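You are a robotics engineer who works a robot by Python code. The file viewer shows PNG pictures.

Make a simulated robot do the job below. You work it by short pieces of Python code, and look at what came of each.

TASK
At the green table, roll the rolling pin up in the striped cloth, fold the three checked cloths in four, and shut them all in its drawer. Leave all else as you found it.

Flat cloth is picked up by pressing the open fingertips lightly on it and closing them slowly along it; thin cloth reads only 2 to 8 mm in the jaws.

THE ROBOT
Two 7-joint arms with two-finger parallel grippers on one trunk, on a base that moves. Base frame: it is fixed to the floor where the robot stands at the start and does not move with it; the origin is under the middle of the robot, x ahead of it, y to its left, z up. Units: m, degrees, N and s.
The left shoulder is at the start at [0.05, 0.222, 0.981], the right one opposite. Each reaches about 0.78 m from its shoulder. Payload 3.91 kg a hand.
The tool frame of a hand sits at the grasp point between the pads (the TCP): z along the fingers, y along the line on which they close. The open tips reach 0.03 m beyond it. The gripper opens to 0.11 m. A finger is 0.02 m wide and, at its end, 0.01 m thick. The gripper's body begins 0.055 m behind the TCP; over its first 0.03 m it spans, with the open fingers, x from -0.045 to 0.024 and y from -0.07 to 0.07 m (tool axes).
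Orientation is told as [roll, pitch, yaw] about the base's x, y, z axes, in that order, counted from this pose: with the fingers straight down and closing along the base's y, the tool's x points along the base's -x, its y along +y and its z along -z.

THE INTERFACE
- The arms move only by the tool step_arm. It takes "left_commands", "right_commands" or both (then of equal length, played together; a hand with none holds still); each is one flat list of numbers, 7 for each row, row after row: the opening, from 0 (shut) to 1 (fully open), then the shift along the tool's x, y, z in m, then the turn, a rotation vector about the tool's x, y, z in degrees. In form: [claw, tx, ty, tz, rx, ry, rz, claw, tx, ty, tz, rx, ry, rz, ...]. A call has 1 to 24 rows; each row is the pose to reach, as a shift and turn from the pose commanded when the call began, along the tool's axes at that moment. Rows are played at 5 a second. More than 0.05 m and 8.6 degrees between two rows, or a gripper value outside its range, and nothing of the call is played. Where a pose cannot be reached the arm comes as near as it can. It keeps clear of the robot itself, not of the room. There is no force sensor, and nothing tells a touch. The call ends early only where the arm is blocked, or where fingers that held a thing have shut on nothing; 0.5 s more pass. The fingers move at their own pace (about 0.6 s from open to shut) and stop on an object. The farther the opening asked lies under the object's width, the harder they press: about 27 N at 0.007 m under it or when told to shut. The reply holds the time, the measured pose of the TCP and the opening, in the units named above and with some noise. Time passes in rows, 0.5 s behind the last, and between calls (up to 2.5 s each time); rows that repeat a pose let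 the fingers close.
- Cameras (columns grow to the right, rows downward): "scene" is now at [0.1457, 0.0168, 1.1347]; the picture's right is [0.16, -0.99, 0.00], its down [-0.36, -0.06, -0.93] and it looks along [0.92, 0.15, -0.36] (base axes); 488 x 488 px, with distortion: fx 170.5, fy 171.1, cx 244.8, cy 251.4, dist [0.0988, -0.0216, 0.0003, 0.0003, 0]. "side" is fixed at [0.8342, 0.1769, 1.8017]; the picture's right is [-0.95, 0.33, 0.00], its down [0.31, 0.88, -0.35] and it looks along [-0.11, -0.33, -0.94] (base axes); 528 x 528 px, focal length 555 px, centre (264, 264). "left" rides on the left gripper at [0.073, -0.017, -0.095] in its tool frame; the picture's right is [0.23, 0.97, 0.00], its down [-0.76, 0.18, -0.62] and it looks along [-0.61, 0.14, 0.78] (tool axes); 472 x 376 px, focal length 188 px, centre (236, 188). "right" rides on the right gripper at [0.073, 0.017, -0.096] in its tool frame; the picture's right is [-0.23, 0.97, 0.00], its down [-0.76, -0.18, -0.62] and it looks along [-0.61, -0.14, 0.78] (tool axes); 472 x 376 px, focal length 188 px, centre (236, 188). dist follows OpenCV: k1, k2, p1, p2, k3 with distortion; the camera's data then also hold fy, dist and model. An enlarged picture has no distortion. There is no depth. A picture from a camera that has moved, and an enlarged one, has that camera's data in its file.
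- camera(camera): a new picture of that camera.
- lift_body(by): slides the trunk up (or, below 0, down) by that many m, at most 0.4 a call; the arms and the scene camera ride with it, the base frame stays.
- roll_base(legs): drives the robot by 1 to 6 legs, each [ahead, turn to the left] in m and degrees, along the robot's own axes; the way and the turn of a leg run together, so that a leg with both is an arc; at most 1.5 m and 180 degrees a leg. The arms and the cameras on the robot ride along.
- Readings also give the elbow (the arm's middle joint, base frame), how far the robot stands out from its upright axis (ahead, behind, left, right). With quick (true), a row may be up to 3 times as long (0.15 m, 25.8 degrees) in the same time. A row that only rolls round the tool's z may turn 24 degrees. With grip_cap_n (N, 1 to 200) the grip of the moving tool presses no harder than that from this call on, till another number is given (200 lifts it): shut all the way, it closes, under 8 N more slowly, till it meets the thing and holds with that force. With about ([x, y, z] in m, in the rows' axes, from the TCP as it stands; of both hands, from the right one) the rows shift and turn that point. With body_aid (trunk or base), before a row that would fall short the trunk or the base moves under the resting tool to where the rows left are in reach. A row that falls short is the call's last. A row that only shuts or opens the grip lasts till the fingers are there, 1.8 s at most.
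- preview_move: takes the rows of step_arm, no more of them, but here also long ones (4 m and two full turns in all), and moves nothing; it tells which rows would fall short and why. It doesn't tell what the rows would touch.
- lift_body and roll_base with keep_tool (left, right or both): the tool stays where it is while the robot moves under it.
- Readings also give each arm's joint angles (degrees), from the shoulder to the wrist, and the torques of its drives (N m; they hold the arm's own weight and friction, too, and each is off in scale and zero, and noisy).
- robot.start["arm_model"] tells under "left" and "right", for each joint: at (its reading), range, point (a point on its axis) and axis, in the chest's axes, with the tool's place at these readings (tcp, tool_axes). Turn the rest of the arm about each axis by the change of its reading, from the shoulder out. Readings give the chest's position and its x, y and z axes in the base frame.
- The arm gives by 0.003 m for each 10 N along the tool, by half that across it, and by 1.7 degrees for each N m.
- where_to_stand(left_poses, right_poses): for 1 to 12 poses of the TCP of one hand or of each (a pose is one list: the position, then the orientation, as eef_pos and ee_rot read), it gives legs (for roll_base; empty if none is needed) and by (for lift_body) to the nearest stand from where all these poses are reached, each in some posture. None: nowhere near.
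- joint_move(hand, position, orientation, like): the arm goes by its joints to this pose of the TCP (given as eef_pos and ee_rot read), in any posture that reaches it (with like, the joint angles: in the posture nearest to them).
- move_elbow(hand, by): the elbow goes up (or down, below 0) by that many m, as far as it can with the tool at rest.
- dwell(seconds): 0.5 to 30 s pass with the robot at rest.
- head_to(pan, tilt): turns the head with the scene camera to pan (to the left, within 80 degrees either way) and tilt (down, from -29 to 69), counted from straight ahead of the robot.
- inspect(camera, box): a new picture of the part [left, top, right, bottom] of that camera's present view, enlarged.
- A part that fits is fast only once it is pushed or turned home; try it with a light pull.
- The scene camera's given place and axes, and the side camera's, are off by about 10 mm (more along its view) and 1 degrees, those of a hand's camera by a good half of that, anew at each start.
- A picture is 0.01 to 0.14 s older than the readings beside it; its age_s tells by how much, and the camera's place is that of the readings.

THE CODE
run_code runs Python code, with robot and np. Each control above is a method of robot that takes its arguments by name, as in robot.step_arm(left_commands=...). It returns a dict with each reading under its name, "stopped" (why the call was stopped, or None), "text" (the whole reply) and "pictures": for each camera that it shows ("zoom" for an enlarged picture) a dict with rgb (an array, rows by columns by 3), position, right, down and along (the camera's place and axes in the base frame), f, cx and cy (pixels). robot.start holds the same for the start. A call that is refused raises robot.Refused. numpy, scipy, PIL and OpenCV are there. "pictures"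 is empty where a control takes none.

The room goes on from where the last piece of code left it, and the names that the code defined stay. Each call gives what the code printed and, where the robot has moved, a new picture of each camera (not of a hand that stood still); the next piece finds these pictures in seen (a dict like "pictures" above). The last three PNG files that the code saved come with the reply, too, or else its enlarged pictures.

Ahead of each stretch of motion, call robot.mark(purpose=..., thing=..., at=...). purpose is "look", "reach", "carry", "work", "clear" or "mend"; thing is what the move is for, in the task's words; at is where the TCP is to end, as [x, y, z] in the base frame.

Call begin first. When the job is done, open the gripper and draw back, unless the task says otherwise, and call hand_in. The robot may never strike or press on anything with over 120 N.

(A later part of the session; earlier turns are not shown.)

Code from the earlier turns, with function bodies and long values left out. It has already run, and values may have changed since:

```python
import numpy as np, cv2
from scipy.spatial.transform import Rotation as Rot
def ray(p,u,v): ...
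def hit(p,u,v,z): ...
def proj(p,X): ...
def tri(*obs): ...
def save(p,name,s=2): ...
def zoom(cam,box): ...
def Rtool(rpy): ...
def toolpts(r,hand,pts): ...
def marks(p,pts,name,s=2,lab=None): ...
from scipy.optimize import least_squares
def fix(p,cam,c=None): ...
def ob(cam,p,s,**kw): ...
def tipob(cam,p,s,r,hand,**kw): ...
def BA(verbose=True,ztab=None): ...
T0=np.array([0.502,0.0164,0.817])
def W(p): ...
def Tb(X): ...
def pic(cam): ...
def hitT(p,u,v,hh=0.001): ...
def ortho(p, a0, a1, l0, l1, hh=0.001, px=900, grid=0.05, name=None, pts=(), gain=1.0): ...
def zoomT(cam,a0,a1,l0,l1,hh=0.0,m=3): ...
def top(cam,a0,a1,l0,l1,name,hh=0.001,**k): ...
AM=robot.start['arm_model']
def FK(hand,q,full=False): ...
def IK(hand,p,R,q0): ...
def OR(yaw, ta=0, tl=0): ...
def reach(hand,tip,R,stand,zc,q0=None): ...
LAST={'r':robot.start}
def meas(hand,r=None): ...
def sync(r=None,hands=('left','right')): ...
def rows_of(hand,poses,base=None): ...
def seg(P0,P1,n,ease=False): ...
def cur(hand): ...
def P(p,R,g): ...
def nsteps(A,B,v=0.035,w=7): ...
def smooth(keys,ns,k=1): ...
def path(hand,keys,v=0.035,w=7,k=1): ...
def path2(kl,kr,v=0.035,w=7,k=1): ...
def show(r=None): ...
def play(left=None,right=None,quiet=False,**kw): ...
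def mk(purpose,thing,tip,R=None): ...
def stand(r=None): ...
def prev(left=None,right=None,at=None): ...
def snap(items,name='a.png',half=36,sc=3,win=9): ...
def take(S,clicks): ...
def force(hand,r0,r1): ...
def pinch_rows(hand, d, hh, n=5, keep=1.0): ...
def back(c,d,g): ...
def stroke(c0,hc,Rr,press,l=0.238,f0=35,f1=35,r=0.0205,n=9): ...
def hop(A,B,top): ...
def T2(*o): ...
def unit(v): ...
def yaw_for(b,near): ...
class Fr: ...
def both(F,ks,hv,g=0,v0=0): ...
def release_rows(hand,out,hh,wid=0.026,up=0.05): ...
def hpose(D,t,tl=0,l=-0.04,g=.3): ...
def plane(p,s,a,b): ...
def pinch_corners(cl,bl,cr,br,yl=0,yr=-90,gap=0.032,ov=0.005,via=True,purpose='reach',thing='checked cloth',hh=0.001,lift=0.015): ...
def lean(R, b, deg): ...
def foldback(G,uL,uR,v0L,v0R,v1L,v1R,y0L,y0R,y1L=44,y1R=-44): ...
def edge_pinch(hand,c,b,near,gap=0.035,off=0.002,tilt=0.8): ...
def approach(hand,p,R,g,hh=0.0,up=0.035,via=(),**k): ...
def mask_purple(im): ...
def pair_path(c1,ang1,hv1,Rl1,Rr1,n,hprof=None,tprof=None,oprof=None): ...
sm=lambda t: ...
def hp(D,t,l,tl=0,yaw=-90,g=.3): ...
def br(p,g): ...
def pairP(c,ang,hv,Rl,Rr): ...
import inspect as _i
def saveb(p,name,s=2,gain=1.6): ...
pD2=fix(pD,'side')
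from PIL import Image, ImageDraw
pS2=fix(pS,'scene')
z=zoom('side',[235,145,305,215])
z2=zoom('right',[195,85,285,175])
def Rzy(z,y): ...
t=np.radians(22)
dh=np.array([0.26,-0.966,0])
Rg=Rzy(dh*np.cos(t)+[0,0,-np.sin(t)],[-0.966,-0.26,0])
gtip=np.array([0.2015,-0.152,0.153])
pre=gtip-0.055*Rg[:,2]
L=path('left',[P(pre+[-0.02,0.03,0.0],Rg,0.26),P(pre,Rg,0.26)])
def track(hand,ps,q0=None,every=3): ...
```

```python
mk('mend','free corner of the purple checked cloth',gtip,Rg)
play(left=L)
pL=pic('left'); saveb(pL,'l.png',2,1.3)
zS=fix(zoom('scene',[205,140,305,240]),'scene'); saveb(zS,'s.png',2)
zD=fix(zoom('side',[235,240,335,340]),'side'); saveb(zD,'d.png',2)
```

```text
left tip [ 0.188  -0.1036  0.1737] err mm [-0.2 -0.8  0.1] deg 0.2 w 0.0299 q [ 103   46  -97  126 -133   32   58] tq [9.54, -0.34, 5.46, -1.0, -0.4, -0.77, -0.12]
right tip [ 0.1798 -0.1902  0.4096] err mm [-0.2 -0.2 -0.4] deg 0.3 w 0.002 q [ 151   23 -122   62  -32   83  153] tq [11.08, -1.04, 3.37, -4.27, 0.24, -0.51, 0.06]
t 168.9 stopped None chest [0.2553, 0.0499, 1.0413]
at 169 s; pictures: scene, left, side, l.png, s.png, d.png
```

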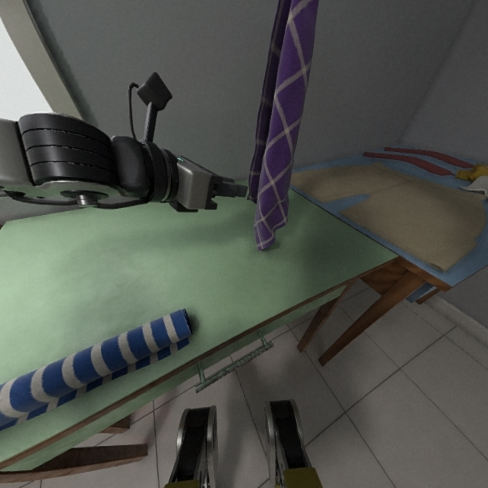

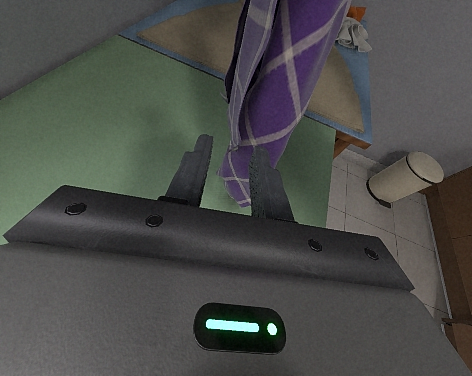

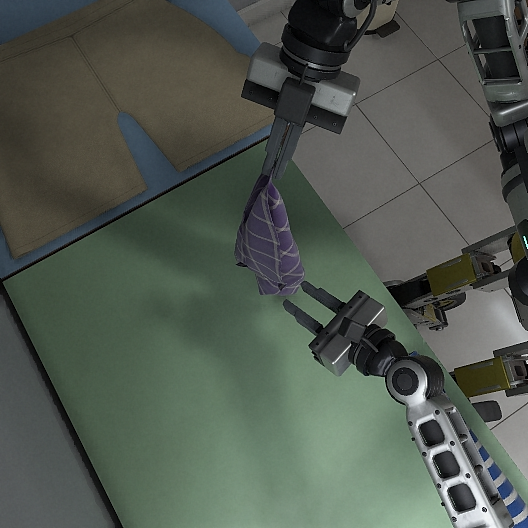

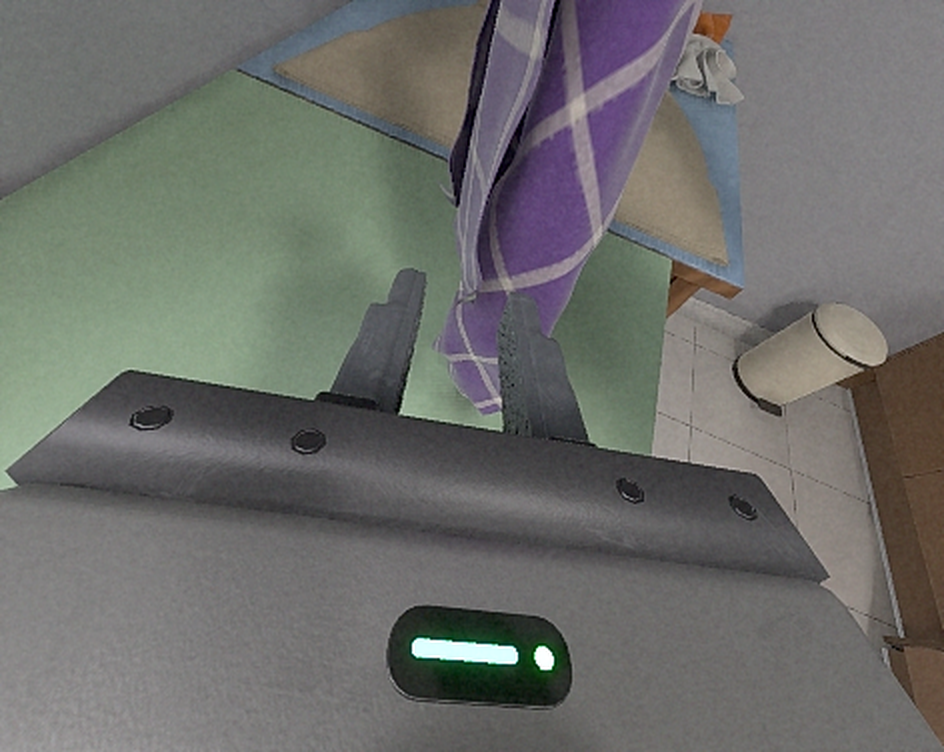

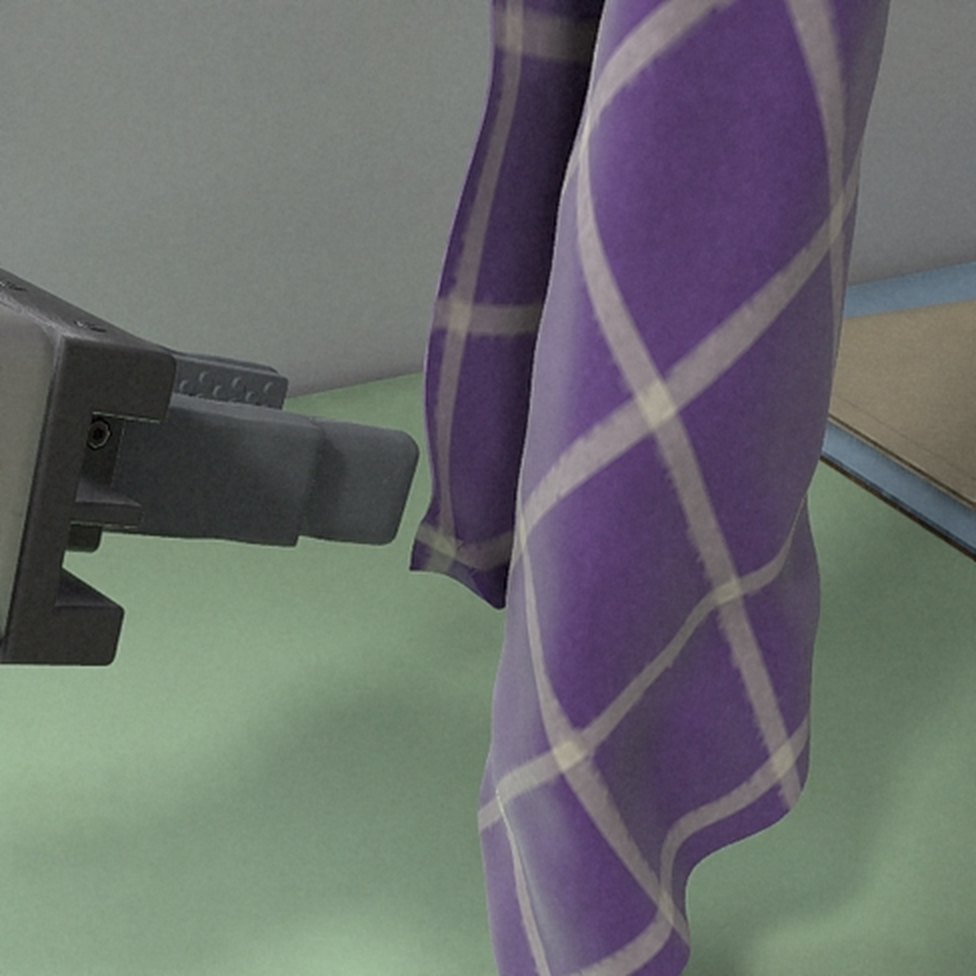

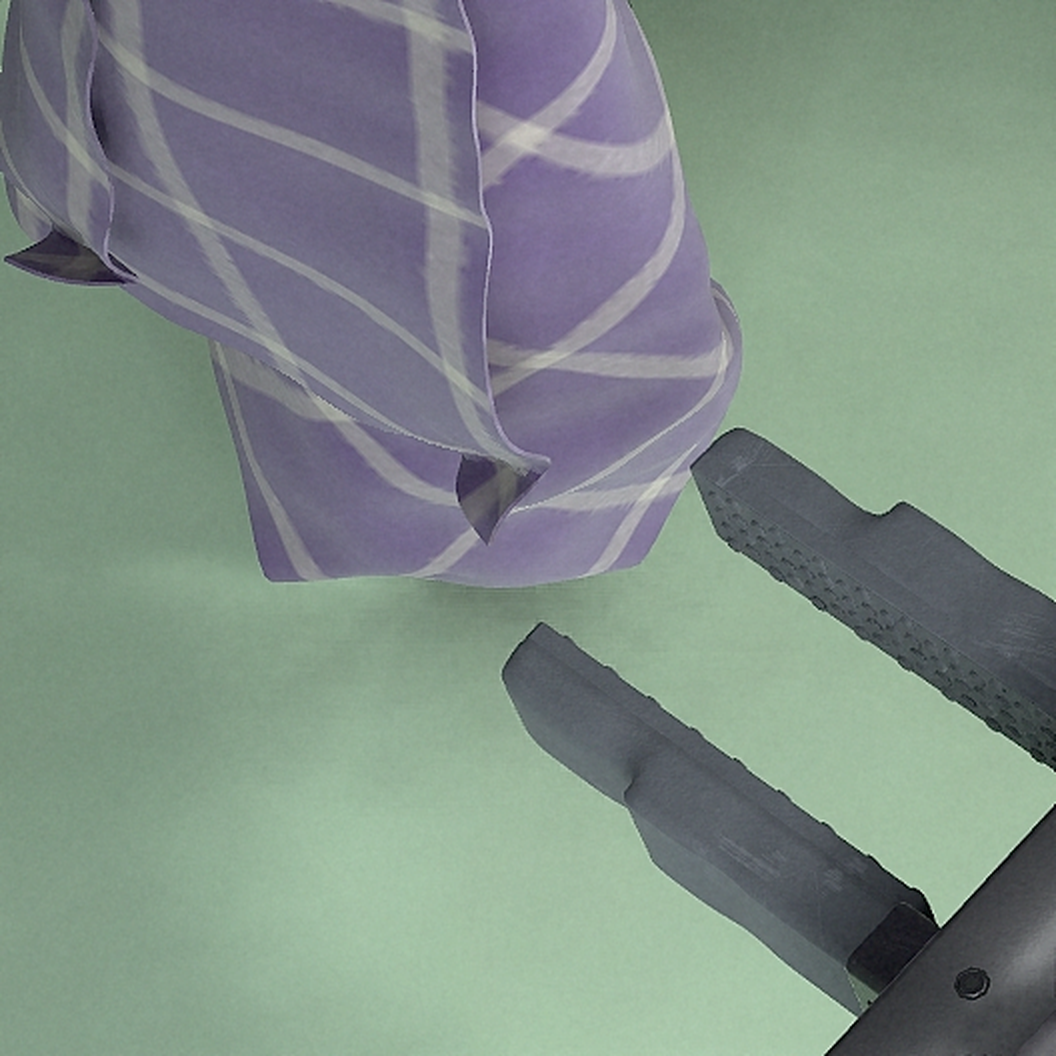

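```python
zL=fix(zoom('left',[200,90,280,170]),'left'); saveb(zL,'l.png',2,1.3)
print(T2((zS,2,412,568),(zD,2,487,543)), T2((zS,2,422,525),(zD,2,550,462)))
print(T2((pL,2,458,300),(zD,2,487,543)), T2((pL,2,476,295),(zD,2,550,462)))
print(T2((pL,2,458,300),(zS,2,412,568)), T2((pL,2,476,295),(zS,2,422,525)))
print(T2((zS,2,500,605),(zD,2,330,410)),T2((zS,2,500,605),(zD,2,400,440)))
for d in (-0.015,0.015): print(np.array(proj(pL,W(gtip+d*Rg[:,1])))*2, np.array(proj(zD,W(gtip+d*Rg[:,1])))*2,np.array(proj(zS,W(gtip+d*Rg[:,1])))*2)
```

```text
(array([ 0.1958, -0.1278,  0.1387]), [0.0003, 0.0003]) (array([ 0.1851, -0.1273,  0.1546]), [0.0022, 0.0022])
(array([ 0.1956, -0.1268,  0.1464]), [0.002, 0.002]) (array([ 0.1855, -0.1287,  0.1549]), [0.0012, 0.0012])
(array([ 0.1946, -0.1294,  0.141 ]), [0.0025, 0.0025]) (array([ 0.1865, -0.1266,  0.1544]), [0.0013, 0.0013])
(array([ 0.2028, -0.1593,  0.1199]), [0.0037, 0.0037]) (array([ 0.1957, -0.1516,  0.1241]), [0.0004, 0.0004])
[433.9429 245.6489] [302.2696 470.2788] [451.3706 452.4086]
[493.1043 259.1609] [438.7211 330.9737] [544.5439 497.9453]
at 169 s; pictures: l.png
```

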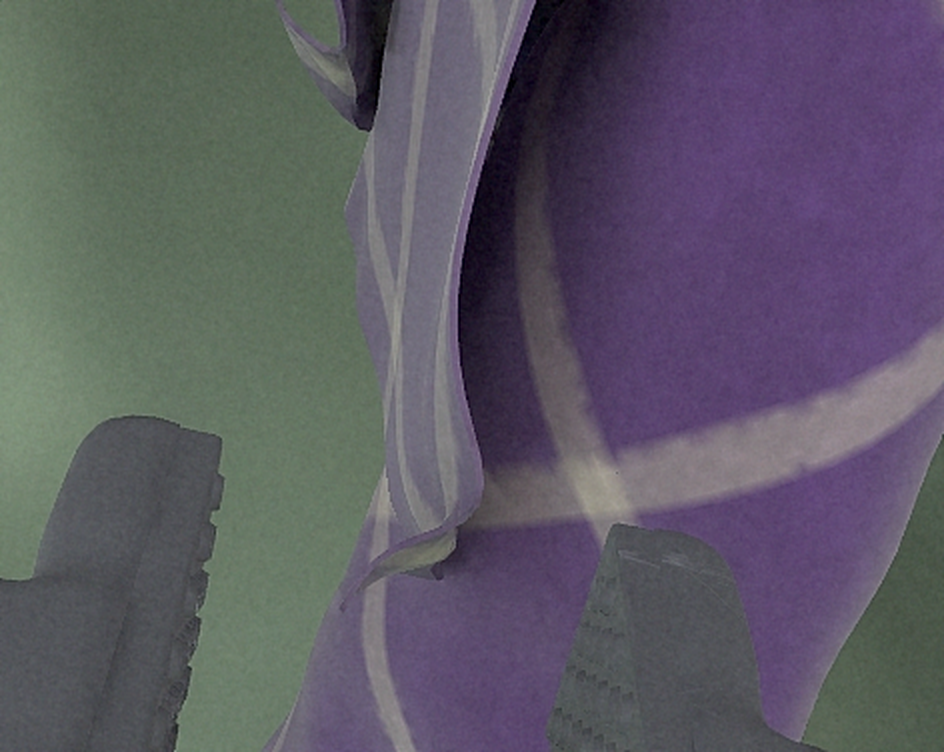

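```python
gtip=np.array([0.198,-0.151,0.143])
mk('reach','free corner of the purple checked cloth',gtip,Rg)
L=path('left',[P(gtip-0.034*Rg[:,2],Rg,0.22),P(gtip,Rg,0.22)],v=0.012)
L+=[P(gtip,Rg,0.11),P(gtip,Rg,0),P(gtip,Rg,0)]
play(left=L)
zL=fix(zoom('left',[190,80,290,180]),'left'); saveb(zL,'l.png',2,1.3)
zD=fix(zoom('side',[235,240,335,340]),'side'); saveb(zD,'d.png',2)
```

```text
left tip [ 0.1979 -0.1512  0.1428] err mm [-0.1 -0.2 -0.2] deg 0.2 w 0.0017 q [  95   37  -95  118 -141   33   60] tq [11.06, -0.36, 5.97, -0.23, -0.39, -0.66, -0.08]
right tip [ 0.1799 -0.1902  0.4096] err mm [-0.1 -0.2 -0.4] deg 0.3 w 0.002 q [ 151   23 -122   62  -32   83  153] tq [11.03, -1.13, 3.35, -4.15, 0.18, -0.51, 0.08]
t 171.5 stopped None chest [0.2554, 0.0499, 1.0412]
at 172 s; pictures: scene, left, side, l.png, d.png
```

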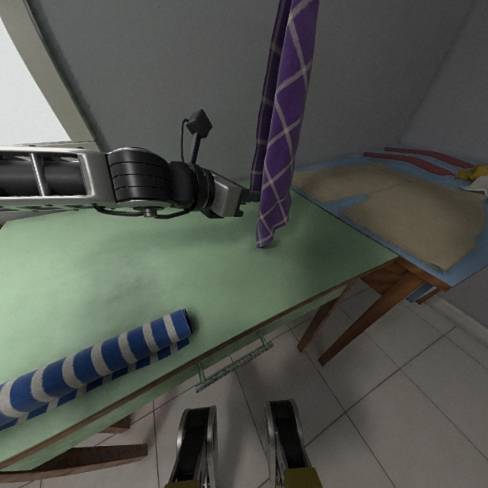

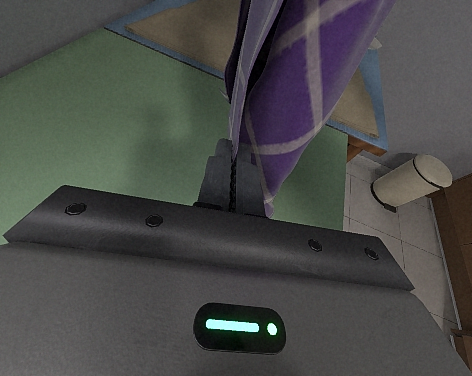

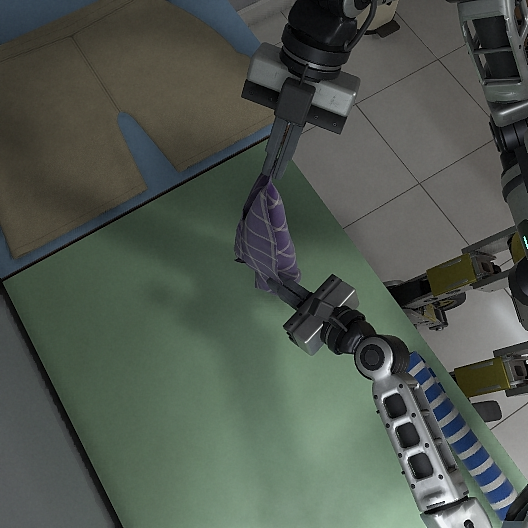

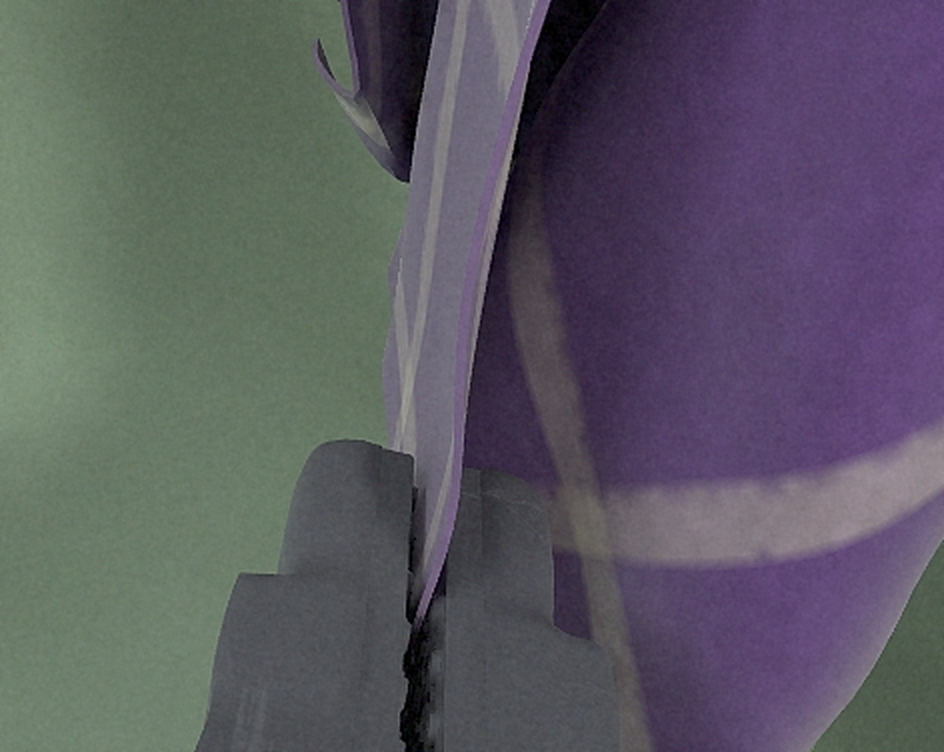

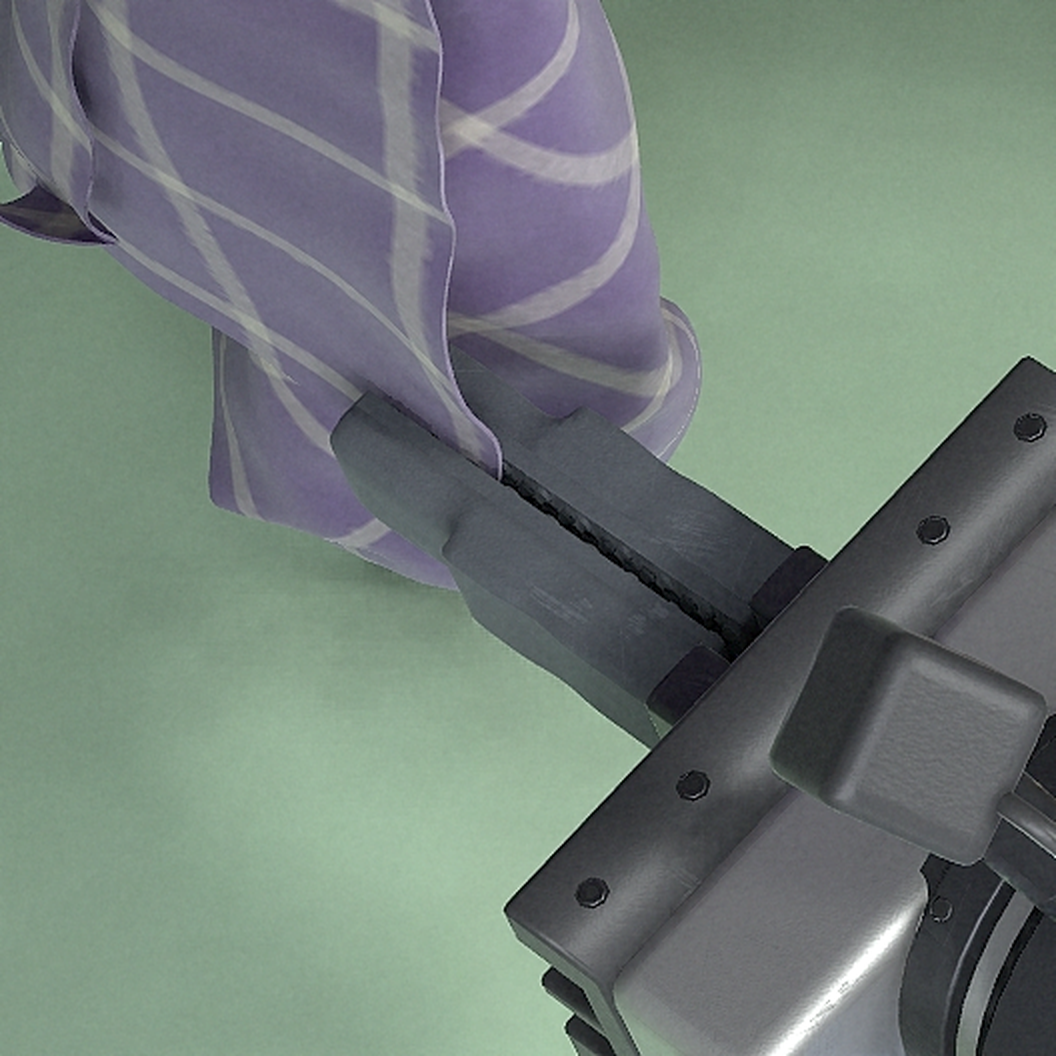

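```python
r=LAST['r'];print(r['stands out'],r['robot x, y, heading'],r['trunk travel left (down, up)'])
print(r['text'][:1500])
p=pic('scene')
for n,uv in [('green right front foot',(300,349)),('blue foot',(322,363)),('left thing',(146,451)),('left thing2',(129,425))]:
    print(n,hitT(p,*uv,-0.818))
saveb(p,'s.png',2)
```

```text
[0.52, 0.29, 0.44, 0.4] [0.2553, 0.0508, -9.3] [-0.283, 0.199]
t: 171.5
left_eef_pos: [0.7159, -0.0617, 0.9721]
left_ee_rot: [0.4, 67.9, 118.4]
left_grip_width: 0.0017
left_joint angles: [94.9, 36.8, -95.0, 117.7, -140.7, 32.8, 59.8]
left_joint torques: [11.06, -0.36, 5.97, -0.23, -0.39, -0.66, -0.08]
left_elbow: [0.613, 0.381, 1.061]
right_eef_pos: [0.7082, -0.1388, 1.253]
right_ee_rot: [-7.3, -31.3, 55.1]
right_grip_width: 0.002
right_joint angles: [151.3, 23.2, -121.8, 62.4, -31.5, 83.3, 153.0]
right_joint torques: [11.03, -1.13, 3.35, -4.15, 0.18, -0.51, 0.08]
right_elbow: [0.394, -0.301, 1.282]
left joints allow a turn about the tool's z of: [270.0, -190.0]
trunk travel left (down, up): [-0.283, 0.199]
robot x, y, heading: [0.2553, 0.0508, -9.3]
stands out: [0.52, 0.29, 0.44, 0.4]
chest position: [0.2554, 0.0499, 1.0412]
chest axes: [[0.9868, -0.1617, 0.0], [0.1617, 0.9868, 0.0], [0.0, 0.0, 1.0]]
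head pan, tilt: [-2.9, 45.0]
green right front foot [ 0.0508 -0.4144 -0.818 ]
blue foot [-0.0528 -0.4795 -0.818 ]
left thing [ 0.0459  0.4093 -0.818 ]
left thing2 [ 0.1614  0.4726 -0.818 ]
at 172 s; pictures: s.png
```

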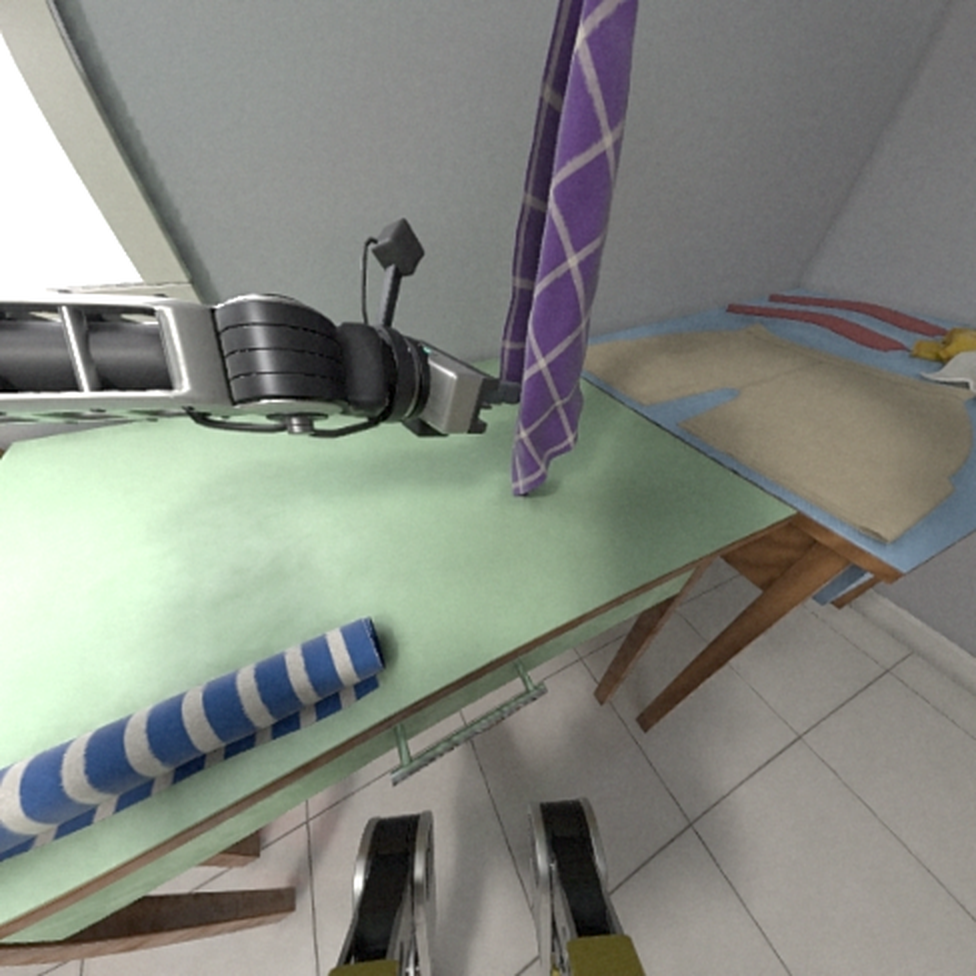

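```python
for n,uv in [('bin foot',(385,200)),('bin',(372,185)),('counter',(442,215)),('counter2',(465,330)),('wall',(370,160))]:
    print(n,hitT(pL,*uv,-0.818))
Fh=Fr((0.165,-0.075),-22.3)
Le=Fh.P(0,0.133,0.375,80,0,15);Re=Fh.P(0,-0.133,0.375,-260,0,15)
n=20;R_=seg(cur('right'),Re,n,True);L=seg(cur('left'),Le,n,True)
for i in range(n):
    d=L[i][0]-R_[i][0];t=(i+1)/n;want=0.262+0.004*t
    L[i]=(R_[i][0]+d/np.linalg.norm(d)*want,L[i][1],0)
print([np.round(x[0],3) for x in L[::4]])
prev(left=L,right=R_)
ST=(-0.435,-0.12,0,1.04)
F=Fr((0,-0.118),0)
ks=[(-0.02,0.32,80,15),(-0.035,0.275,80,15),(0.0,0.262,80,15),(0.06,0.215,78,15),(0.152,0.135,72,18)]
La=[F.P(u,0.135,h,y,0,t) for u,h,y,t in ks];Ra=[F.P(u,-0.135,h,-180-y,0,t) for u,h,y,t in ks]
ks2=[(0.10,0.125,65,20),(0.05,0.10,56,24),(0.01,0.055,48,28),(-0.008,0.012,45,30)]
La+=[F.P(u,0.137,h,y,0,t,-t*0.3) for u,h,y,t in ks2];Ra+=[F.P(u,-0.137,h,-180-y,0,t,t*0.3) for u,h,y,t in ks2]
prev(left=La,right=Ra,at=ST)
```

```text
bin foot [-0.966  -1.1152 -0.818 ]
bin [-0.8545 -1.213  -0.818 ]
counter [-1.4907 -1.2176 -0.818 ]
counter2 [-1.4486 -0.3874 -0.818 ]
wall [-0.8426 -1.4977 -0.818 ]
[array([ 0.198, -0.146,  0.151]), array([ 0.206, -0.101,  0.159]), array([ 0.221, -0.028,  0.202]), array([0.228, 0.03 , 0.283]), array([0.221, 0.047, 0.349])]
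every row is in reach
every row is in reach
at 172 s; pictures: scene, side
```

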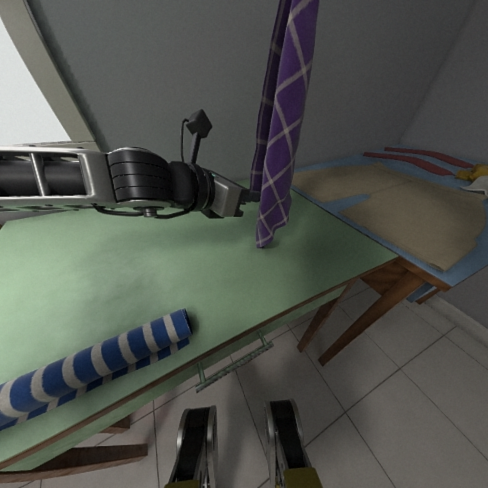

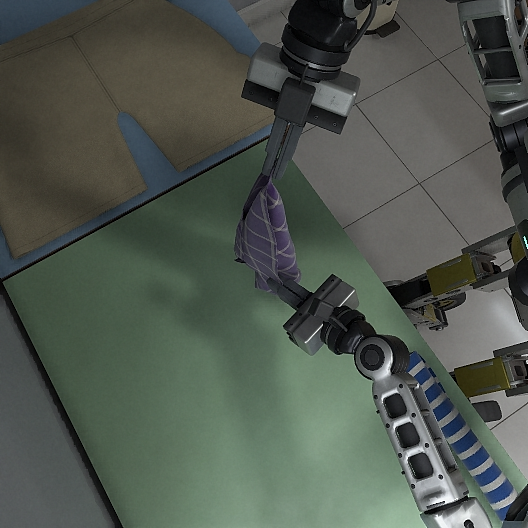

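```python
def arc2(l0,l1,n=14,H=None):
    H=H or abs(l1-l0)/2*0.85
    return [((l0+l1)/2+(l0-l1)/2*np.cos(np.pi*i/n),0.004+H*np.sin(np.pi*i/n)+0.008*i/n,i/n) for i in range(n+1)]
A=arc2(0.02,-0.26)
Rn=[P((-0.005,l,h),OR(-110-140*t,45,-12+24*t),0) for l,h,t in A]
Lf=[P((0.12,l,h),OR(135-90*t,12*t,-15*t),0) for l,h,t in A]
prev(left=Lf,right=Rn,at=ST)
for l in(0.0,-0.04):
    prev(left=[hp(D,t,l,0,90) for D,t in[(0,38),(0.06,20),(0.12,0),(0.2,0),(0.26,0)]],at=ST)
```

```text
right hand would fall short: row 1, 2, 3 (row 1: joint 1, 3, 7 at its end (1 is at the shoulder); short by 0.404 m and 135.0 degrees; another posture of the arm reaches the last pose; with body_aid the robot looks for a place from which the rows are in reach)
left hand would fall short: row 5 (row 5: joint 4 at its end (1 is at the shoulder); short by 0.056 m and 0.0 degrees; no clear posture reaches the last pose from here; it does with the base -0.1 m ahead and 0.0 to the left; it does with the tool turned by [12.0, 9.0, 0.0] degrees about the base axes; with body_aid the robot looks for a place from which the rows are in reach)
left hand would fall short: row 5 (row 5: joint 4 at its end (1 is at the shoulder); short by 0.021 m and 0.0 degrees; no clear posture reaches the last pose from here; it does with the base -0.1 m ahead and 0.0 to the left; it does with the tool turned by [2.0, 15.0, 0.0] degrees about the base axes; with body_aid the robot looks for a place from which the rows are in reach)
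at 172 s; pictures: scene, side
```

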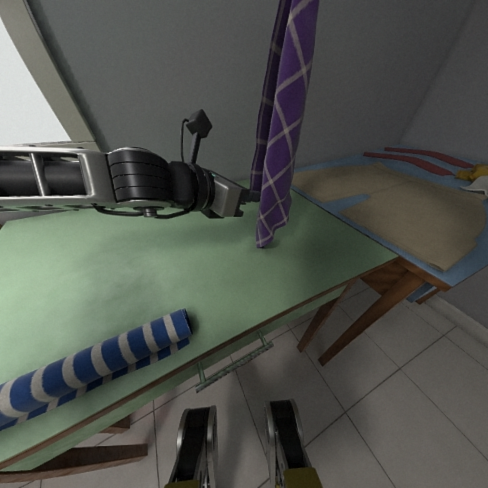

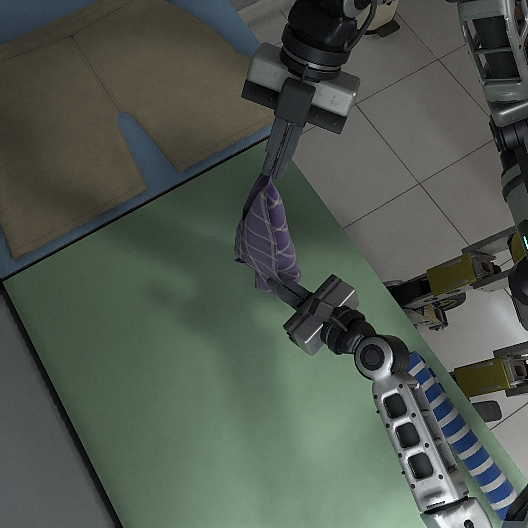

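```python
pre_R=[P((0.0,-0.25,0.15),OR(-200,20),0)];pre_L=[P((0.05,0.05,0.15),OR(90,0),0)]
prev(left=pre_L+Lf,right=pre_R+Rn,at=ST)
prev(left=[hp(D,t,-0.06,0,90) for D,t in[(0,38),(0.06,20),(0.12,0),(0.2,0),(0.26,0)]],at=ST)
prev(right=pre_R+[hp(D,t,-0.05,tl,-90) for D,t,tl in[(0,38,10),(0.06,20,10),(0.12,0,10),(0.2,0,10),(0.26,0,10)]],at=ST)
```

```text
right hand would fall short: row 2, 3, 4 (row 2: joint 6, 7 at its end (1 is at the shoulder); short by 0.197 m and 166.0 degrees; another posture of the arm reaches the last pose; with body_aid the robot looks for a place from which the rows are in reach)
every row is in reach
right hand would fall short: row 2, 3, 4, 5, 6 (row 2: joint 3, 7 at its end (1 is at the shoulder); short by 0.201 m and 154.0 degrees; the last pose is in reach with the trunk moved by -0.1 m; with body_aid the robot looks for a place from which the rows are in reach)
at 172 s; pictures: scene, side
```

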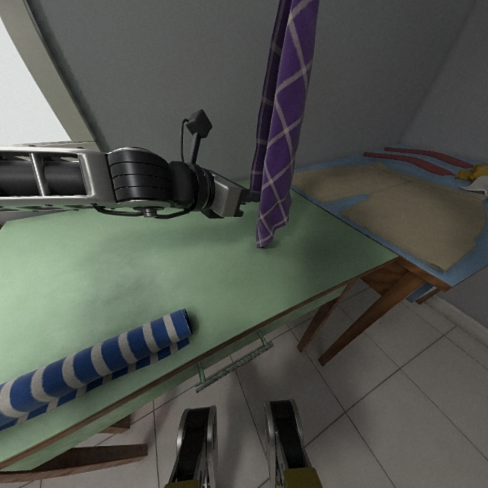

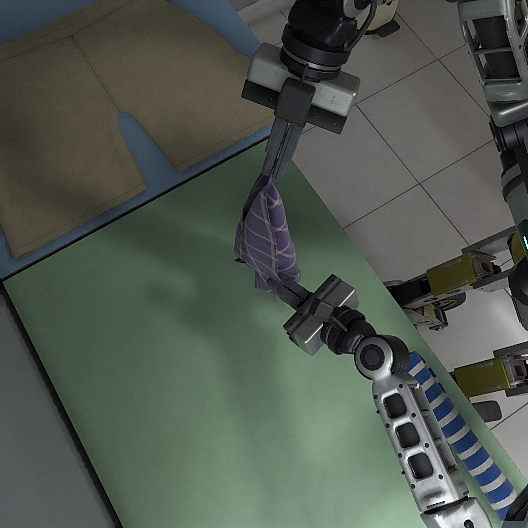

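```python
def track(hand,ps,q0=None,every=3,at=None):
    s=at or stand();Q=Rot.from_euler('z',-s[2],degrees=True).as_matrix();o=np.array([s[0],s[1],s[3]-T0[2]])
    q=np.array(q0 if q0 is not None else LAST['r'][hand+'_joint angles'],float)
    for i,(p,R,g) in enumerate(ps):
        q,e=IK(hand,Q@(p-0.03*R[:,2]-o),Q@R,q)
        if i%every==0 or i==len(ps)-1 or e>2:
            Pj=FK(hand,q,True)[2];print(i,np.round(q),round(e,1),'elbow',np.round(Q.T@Pj[3]+o,3),'wrist',np.round(Q.T@Pj[5]+o,3))
    return q
print(AM['right']['range'])
ps=[Ra[0]]+Ra+seg(Ra[-1],pre_R[0],4)+seg(pre_R[0],Rn[0],6)+Rn
track('right',ps,at=ST,every=2)
```

```text
[[-66.0, 170.0], [-23.0, 147.0], [-147.0, 147.0], [2.0, 144.0], [-164.0, 164.0], [-115.0, 115.0], [-172.0, 172.0]]
0 [ 156.   27. -121.   89.  -46.   90.  129.] 0.0 elbow [-0.266 -0.461  0.469] wrist [-0.077 -0.253  0.532]
2 [ 157.   30. -123.  100.  -48.   83.  134.] 0.0 elbow [-0.271 -0.478  0.462] wrist [-0.092 -0.253  0.487]
4 [ 143.   25. -126.   88.  -55.   75.  126.] 0.0 elbow [-0.207 -0.451  0.435] wrist [ 0.003 -0.253  0.427]
6 [ 132.   29. -130.   94.  -66.   57.  117.] 0.0 elbow [-0.179 -0.472  0.394] wrist [ 0.025 -0.277  0.331]
8 [ 135.   38. -136.  127. -100.   46.  136.] 0.0 elbow [-0.204 -0.514  0.385] wrist [-0.093 -0.286  0.247]
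10 [ 133.   39. -134.  129. -103.   49.  130.] 0.0 elbow [-0.2   -0.516  0.378] wrist [-0.106 -0.28   0.241]
12 [ 139.   37. -125.  120.  -79.   61.  101.] 0.0 elbow [-0.212 -0.507  0.401] wrist [-0.085 -0.261  0.319]
14 [ 137.   23. -120.  114.  -76.   68.   86.] 0.0 elbow [-0.186 -0.442  0.421] wrist [-0.084 -0.188  0.328]
16 [ 131.   -1. -119.  106.  -84.   69.   76.] 0.0 elbow [-0.155 -0.318  0.41 ] wrist [-0.112 -0.073  0.263]
18 [ 122.  -22. -120.   91.  -94.   75.   57.] 0.0 elbow [-0.152 -0.215  0.357] wrist [-0.144  0.022  0.192]
20 [  94.  -22. -106.   82. -124.   97.   36.] 0.0 elbow [-0.117 -0.213  0.235] wrist [-0.159  0.061  0.155]
22 [  96.  -15.  -97.   91. -125.  102.   54.] 0.0 elbow [-0.105 -0.245  0.25 ] wrist [-0.16   0.036  0.21 ]
24 [  96.   -5.  -89.  102. -126.  107.   71.] 0.0 elbow [-0.092 -0.295  0.255] wrist [-0.16  -0.015  0.254]
26 [  93.    7.  -81.  115. -128.  110.   88.] 0.0 elbow [-0.088 -0.36   0.242] wrist [-0.161 -0.083  0.279]
28 [  87.   21.  -75.  127. -130.  109.  103.] 0.0 elbow [-0.1   -0.431  0.213] wrist [-0.161 -0.157  0.28 ]
30 [  77.   36.  -69.  136. -134.  103.  116.] 0.0 elbow [-0.137 -0.5    0.174] wrist [-0.16  -0.225  0.257]
32 [  65.   48.  -66.  141. -141.   92.  131.] 0.0 elbow [-0.19  -0.552  0.139] wrist [-0.16  -0.276  0.216]
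34 [  51.   55.  -64.  140. -151.   80.  148.] 0.0 elbow [-0.234 -0.575  0.112] wrist [-0.159 -0.301  0.163]
at 172 s; pictures: none, as the robot has not moved
```

```python
mk('carry','purple checked cloth',Le[0],Le[1])
play(left=L,right=R_)
def sim_legs(legs,s=None):
    a,l,h=(s or stand())[:3]
    for d,t in legs:
        for i in range(50):
            hm=np.radians(h+t/100);a+=d/50*np.cos(hm);l+=d/50*np.sin(hm);h+=t/50
    return a,l,h
f=lambda x:np.array(sim_legs([[-0.04,x[0]],[x[1],0],[-0.07,22.35-x[0]]])[:2])-[-0.435,-0.10]
s=least_squares(f,[75,-0.15]);print(s.x,f(s.x))
```

```text
left tip [0.2154 0.0483 0.3753] err mm [-0.1  0.3  0.3] deg 0.4 w 0.0017 q [ 145   25 -100   73  -58  107  -50] tq [8.62, -1.71, 3.11, -2.94, -0.17, -0.26, -0.14]
right tip [ 0.1145 -0.1977  0.3749] err mm [-0.   0.4 -0.1] deg 0.2 w 0.002 q [ 155   21 -119   73  -44   98  122] tq [9.72, -0.39, 3.06, -4.53, -0.09, -0.09, 0.06]
t 176.3 stopped None chest [0.2554, 0.05, 1.0415]
[76.496  -0.1821] [ 0. -0.]
at 176 s; pictures: scene, right, left, side
```

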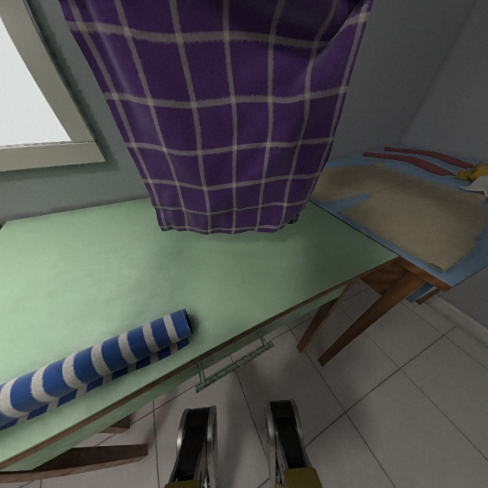

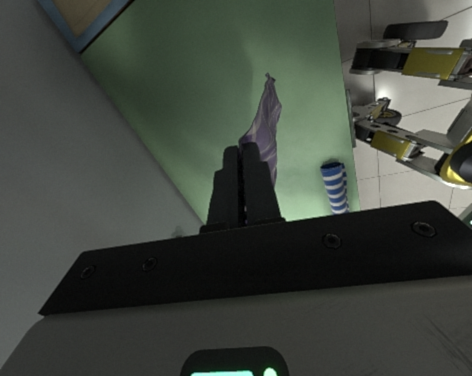

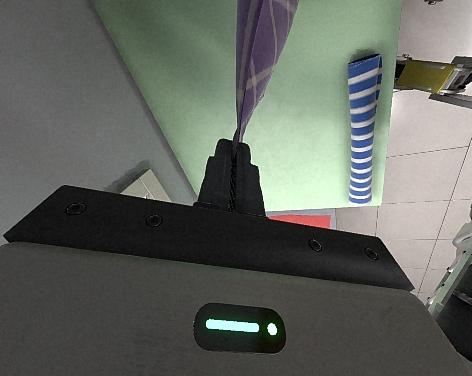

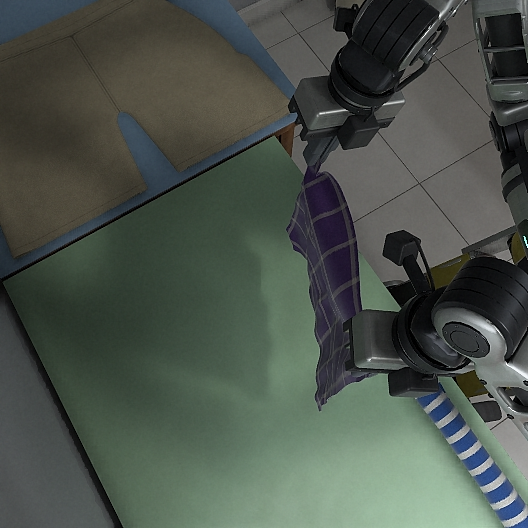

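```python
pS=pic('scene');pD=pic('side')
print(T2((pS,1,161,230),(pD,1,320,409)),T2((pS,1,296,221),(pD,1,288,229)))
for uv in[(200,233),(232,233),(262,232)]: print(hitT(pS,*uv,0.065))
legs=[[-0.04,76.5],[-0.182,0],[-0.07,-54.1]]
mk('carry','purple checked cloth',(-0.005,-0.10,0.375))
r=robot.roll_base(legs=legs);sync(r);print(r['stopped'],stand());show()
```

```text
(array([0.2379, 0.0565, 0.0899]), [0.0016, 0.0016]) (array([ 0.1219, -0.2186,  0.1042]), [0.006, 0.006])
[ 0.225  -0.0181  0.065 ]
[ 0.192  -0.0867  0.065 ]
[ 0.1637 -0.1533  0.065 ]
None (np.float64(-0.43478767584781935), np.float64(-0.09990458913809495), np.float64(-0.28255706288481663), 1.0415)
left tip [-0.0045  0.0314  0.3753] err mm [0. 0. 0.] deg 0.0 w 0.0017 q [ 145   25 -100   73  -57  107  -50] tq [9.15, -0.82, 3.25, -2.49, -0.17, -0.33, -0.14]
right tip [-0.0054 -0.2351  0.3749] err mm [0. 0. 0.] deg 0.0 w 0.002 q [ 155   21 -119   73  -44   98  123] tq [10.18, -0.92, 2.84, -4.08, -0.11, -0.16, 0.1]
t 184.3 stopped None chest [0.101, -0.1791, 1.0415]
at 184 s; pictures: scene, right, left, side
```

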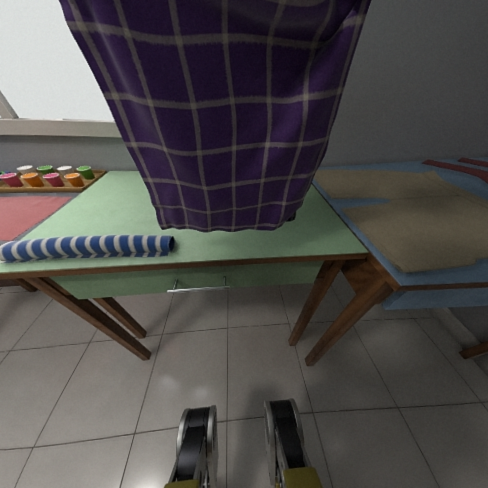

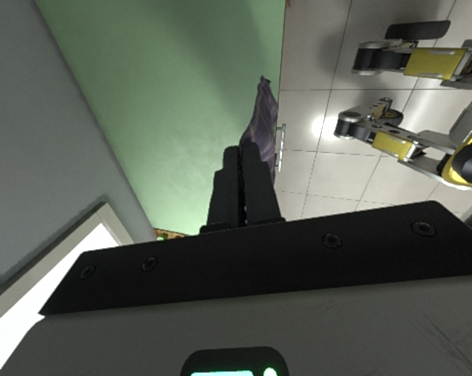

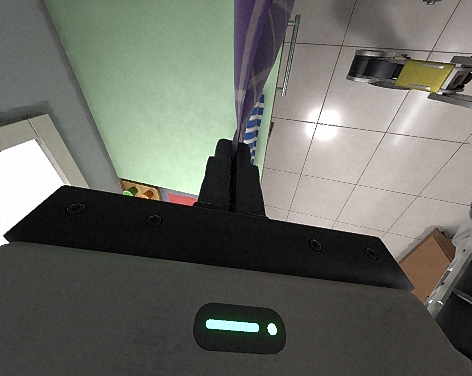

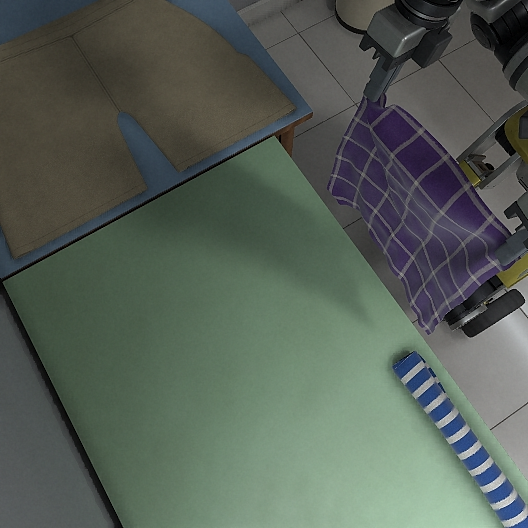

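```python
zS=fix(zoom('scene',[130,130,390,300]),'scene');zD=fix(zoom('side',[310,80,528,350]),'side')
def mark(p,pts,name,s=2,gain=1.6):
    im=Image.fromarray(np.clip((p['rgb']/255.)**0.8*255*gain/1.2,0,255).astype(np.uint8)).resize((p['rgb'].shape[1]*s,p['rgb'].shape[0]*s),Image.LANCZOS);dr=ImageDraw.Draw(im)
    for X in pts:
        u,v=(np.array(proj(p,W(X)))+0.5)*s-0.5;dr.ellipse([u-3,v-3,u+3,v+3],outline='red')
    im.save(name)
pts=[(0,-0.45,0),(0,0,0),(0,-0.2,0),(0.6,-0.45,0),(-0.019,0.085,-0.096),(-0.019,-0.085,-0.096),cur('left')[0],cur('right')[0]]
mark(zS,pts,'s.png');mark(zD,pts,'d.png')
```

```text
at 185 s; pictures: s.png, d.png
```

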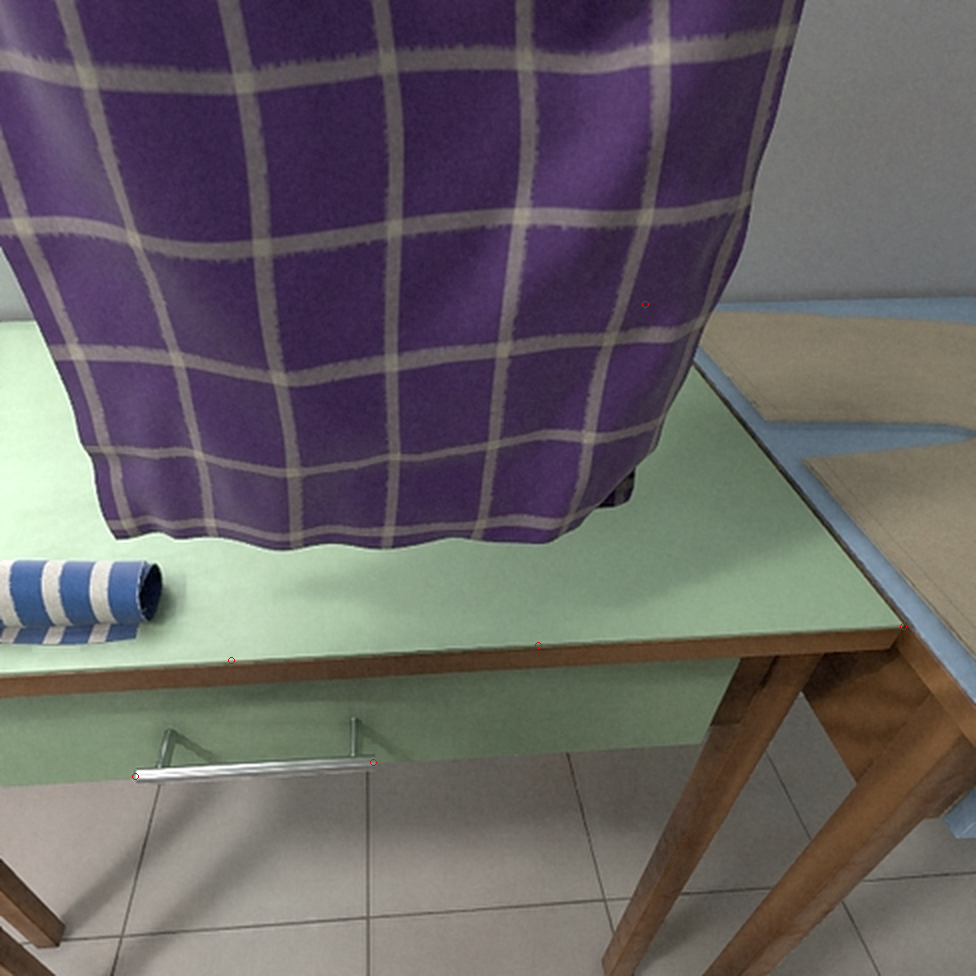

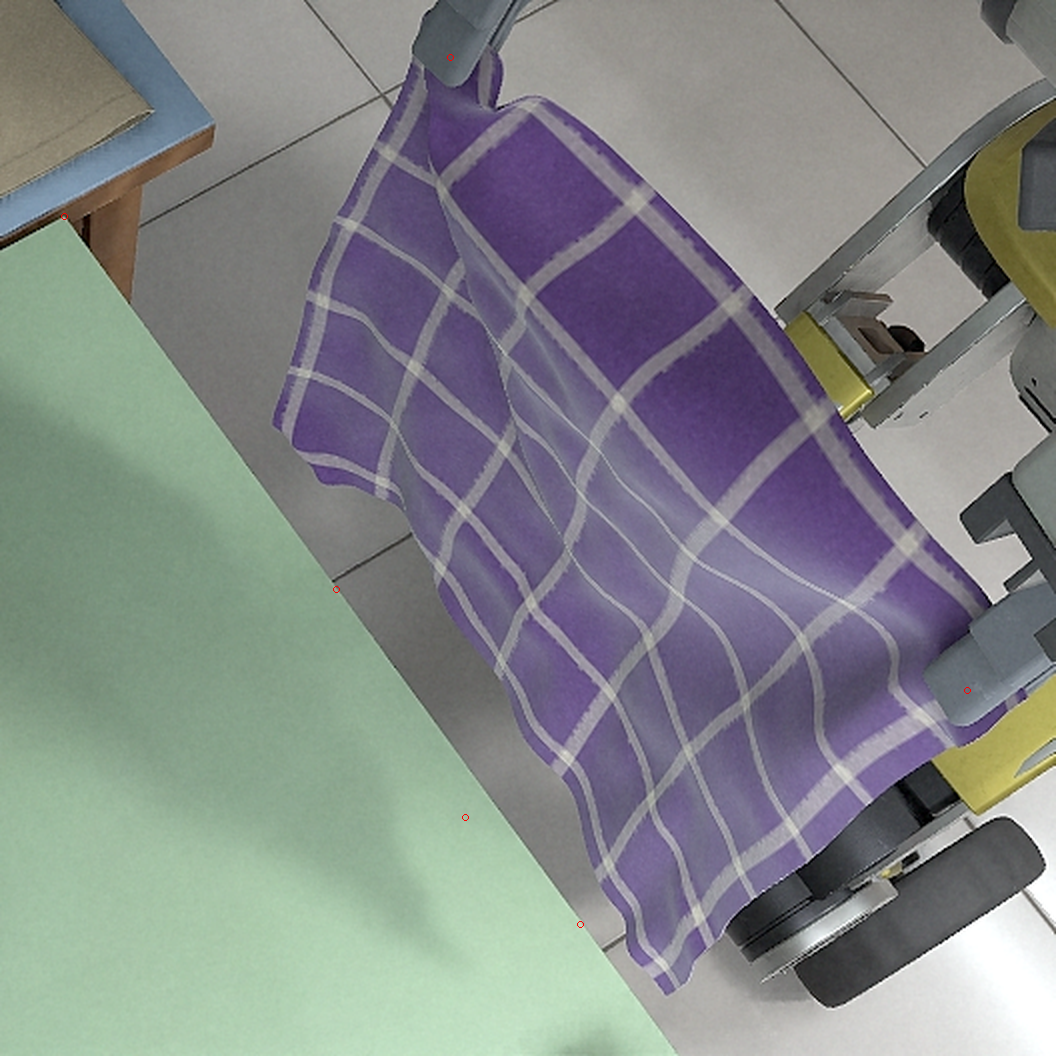

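```python
for s,d in [((115,540),(668,993)),((213,533),(598,880)),((295,548),(560,772)),((388,548),(497,672)),((482,540),(438,580)),((562,537),(380,497)),((630,502),(316,482))]:
    print(T2((zS,2,*s),(zD,2,*d)))
```

```text
(array([0.0181, 0.0499, 0.0858]), [0.0001, 0.0001])
(array([ 0.0151, -0.0057,  0.0899]), [0.001, 0.001])
(array([-0.0007, -0.0532,  0.0891]), [0.0007, 0.0007])
(array([-0.0049, -0.105 ,  0.0896]), [0.0004, 0.0004])
(array([-0.007 , -0.1553,  0.0936]), [0.0019, 0.0019])
(array([-0.0082, -0.2008,  0.0945]), [0.0006, 0.0006])
(array([ 0.0111, -0.232 ,  0.0996]), [0.0115, 0.0115])
at 185 s; pictures: none, as the robot has not moved
```

```python
F=Fr((0,-0.122),0)
ks=[(-0.03,0.335,80,15),(-0.04,0.295,80,15),(-0.036,0.262,80,15),(0.0,0.252,80,15),(0.06,0.208,78,15),(0.148,0.135,72,18)]
L,R_=path2([F.P(u,0.137,h,y,0,t) for u,h,y,t in ks],[F.P(u,-0.137,h,-180-y,0,t) for u,h,y,t in ks],v=0.022)
print(len(L));prev(left=L,right=R_)
mk('work','purple checked cloth',L[-1][0],L[-1][1])
play(left=L,right=R_)
zS=fix(zoom('scene',[140,170,360,310]),'scene');zD=fix(zoom('side',[260,140,460,400]),'side')
saveb(zS,'s.png');saveb(zD,'d.png')
```

```text
19
every row is in reach
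left tip [0.148  0.0152 0.1348] err mm [-0.   0.2 -0.2] deg 0.3 w 0.0017 q [ 117   22 -111   74  -77   76  -59] tq [14.0, 0.43, 4.59, -1.99, -0.32, -0.47, -0.06]
right tip [ 0.1475 -0.2592  0.1346] err mm [-0.5 -0.2 -0.4] deg 0.0 w 0.002 q [ 124   25 -122   76  -69   70  116] tq [15.44, -0.43, 4.55, -3.09, -0.26, -0.28, 0.1]
t 189.7 stopped None chest [0.1008, -0.179, 1.0411]
at 190 s; pictures: scene, right, left, side, s.png, d.png
```

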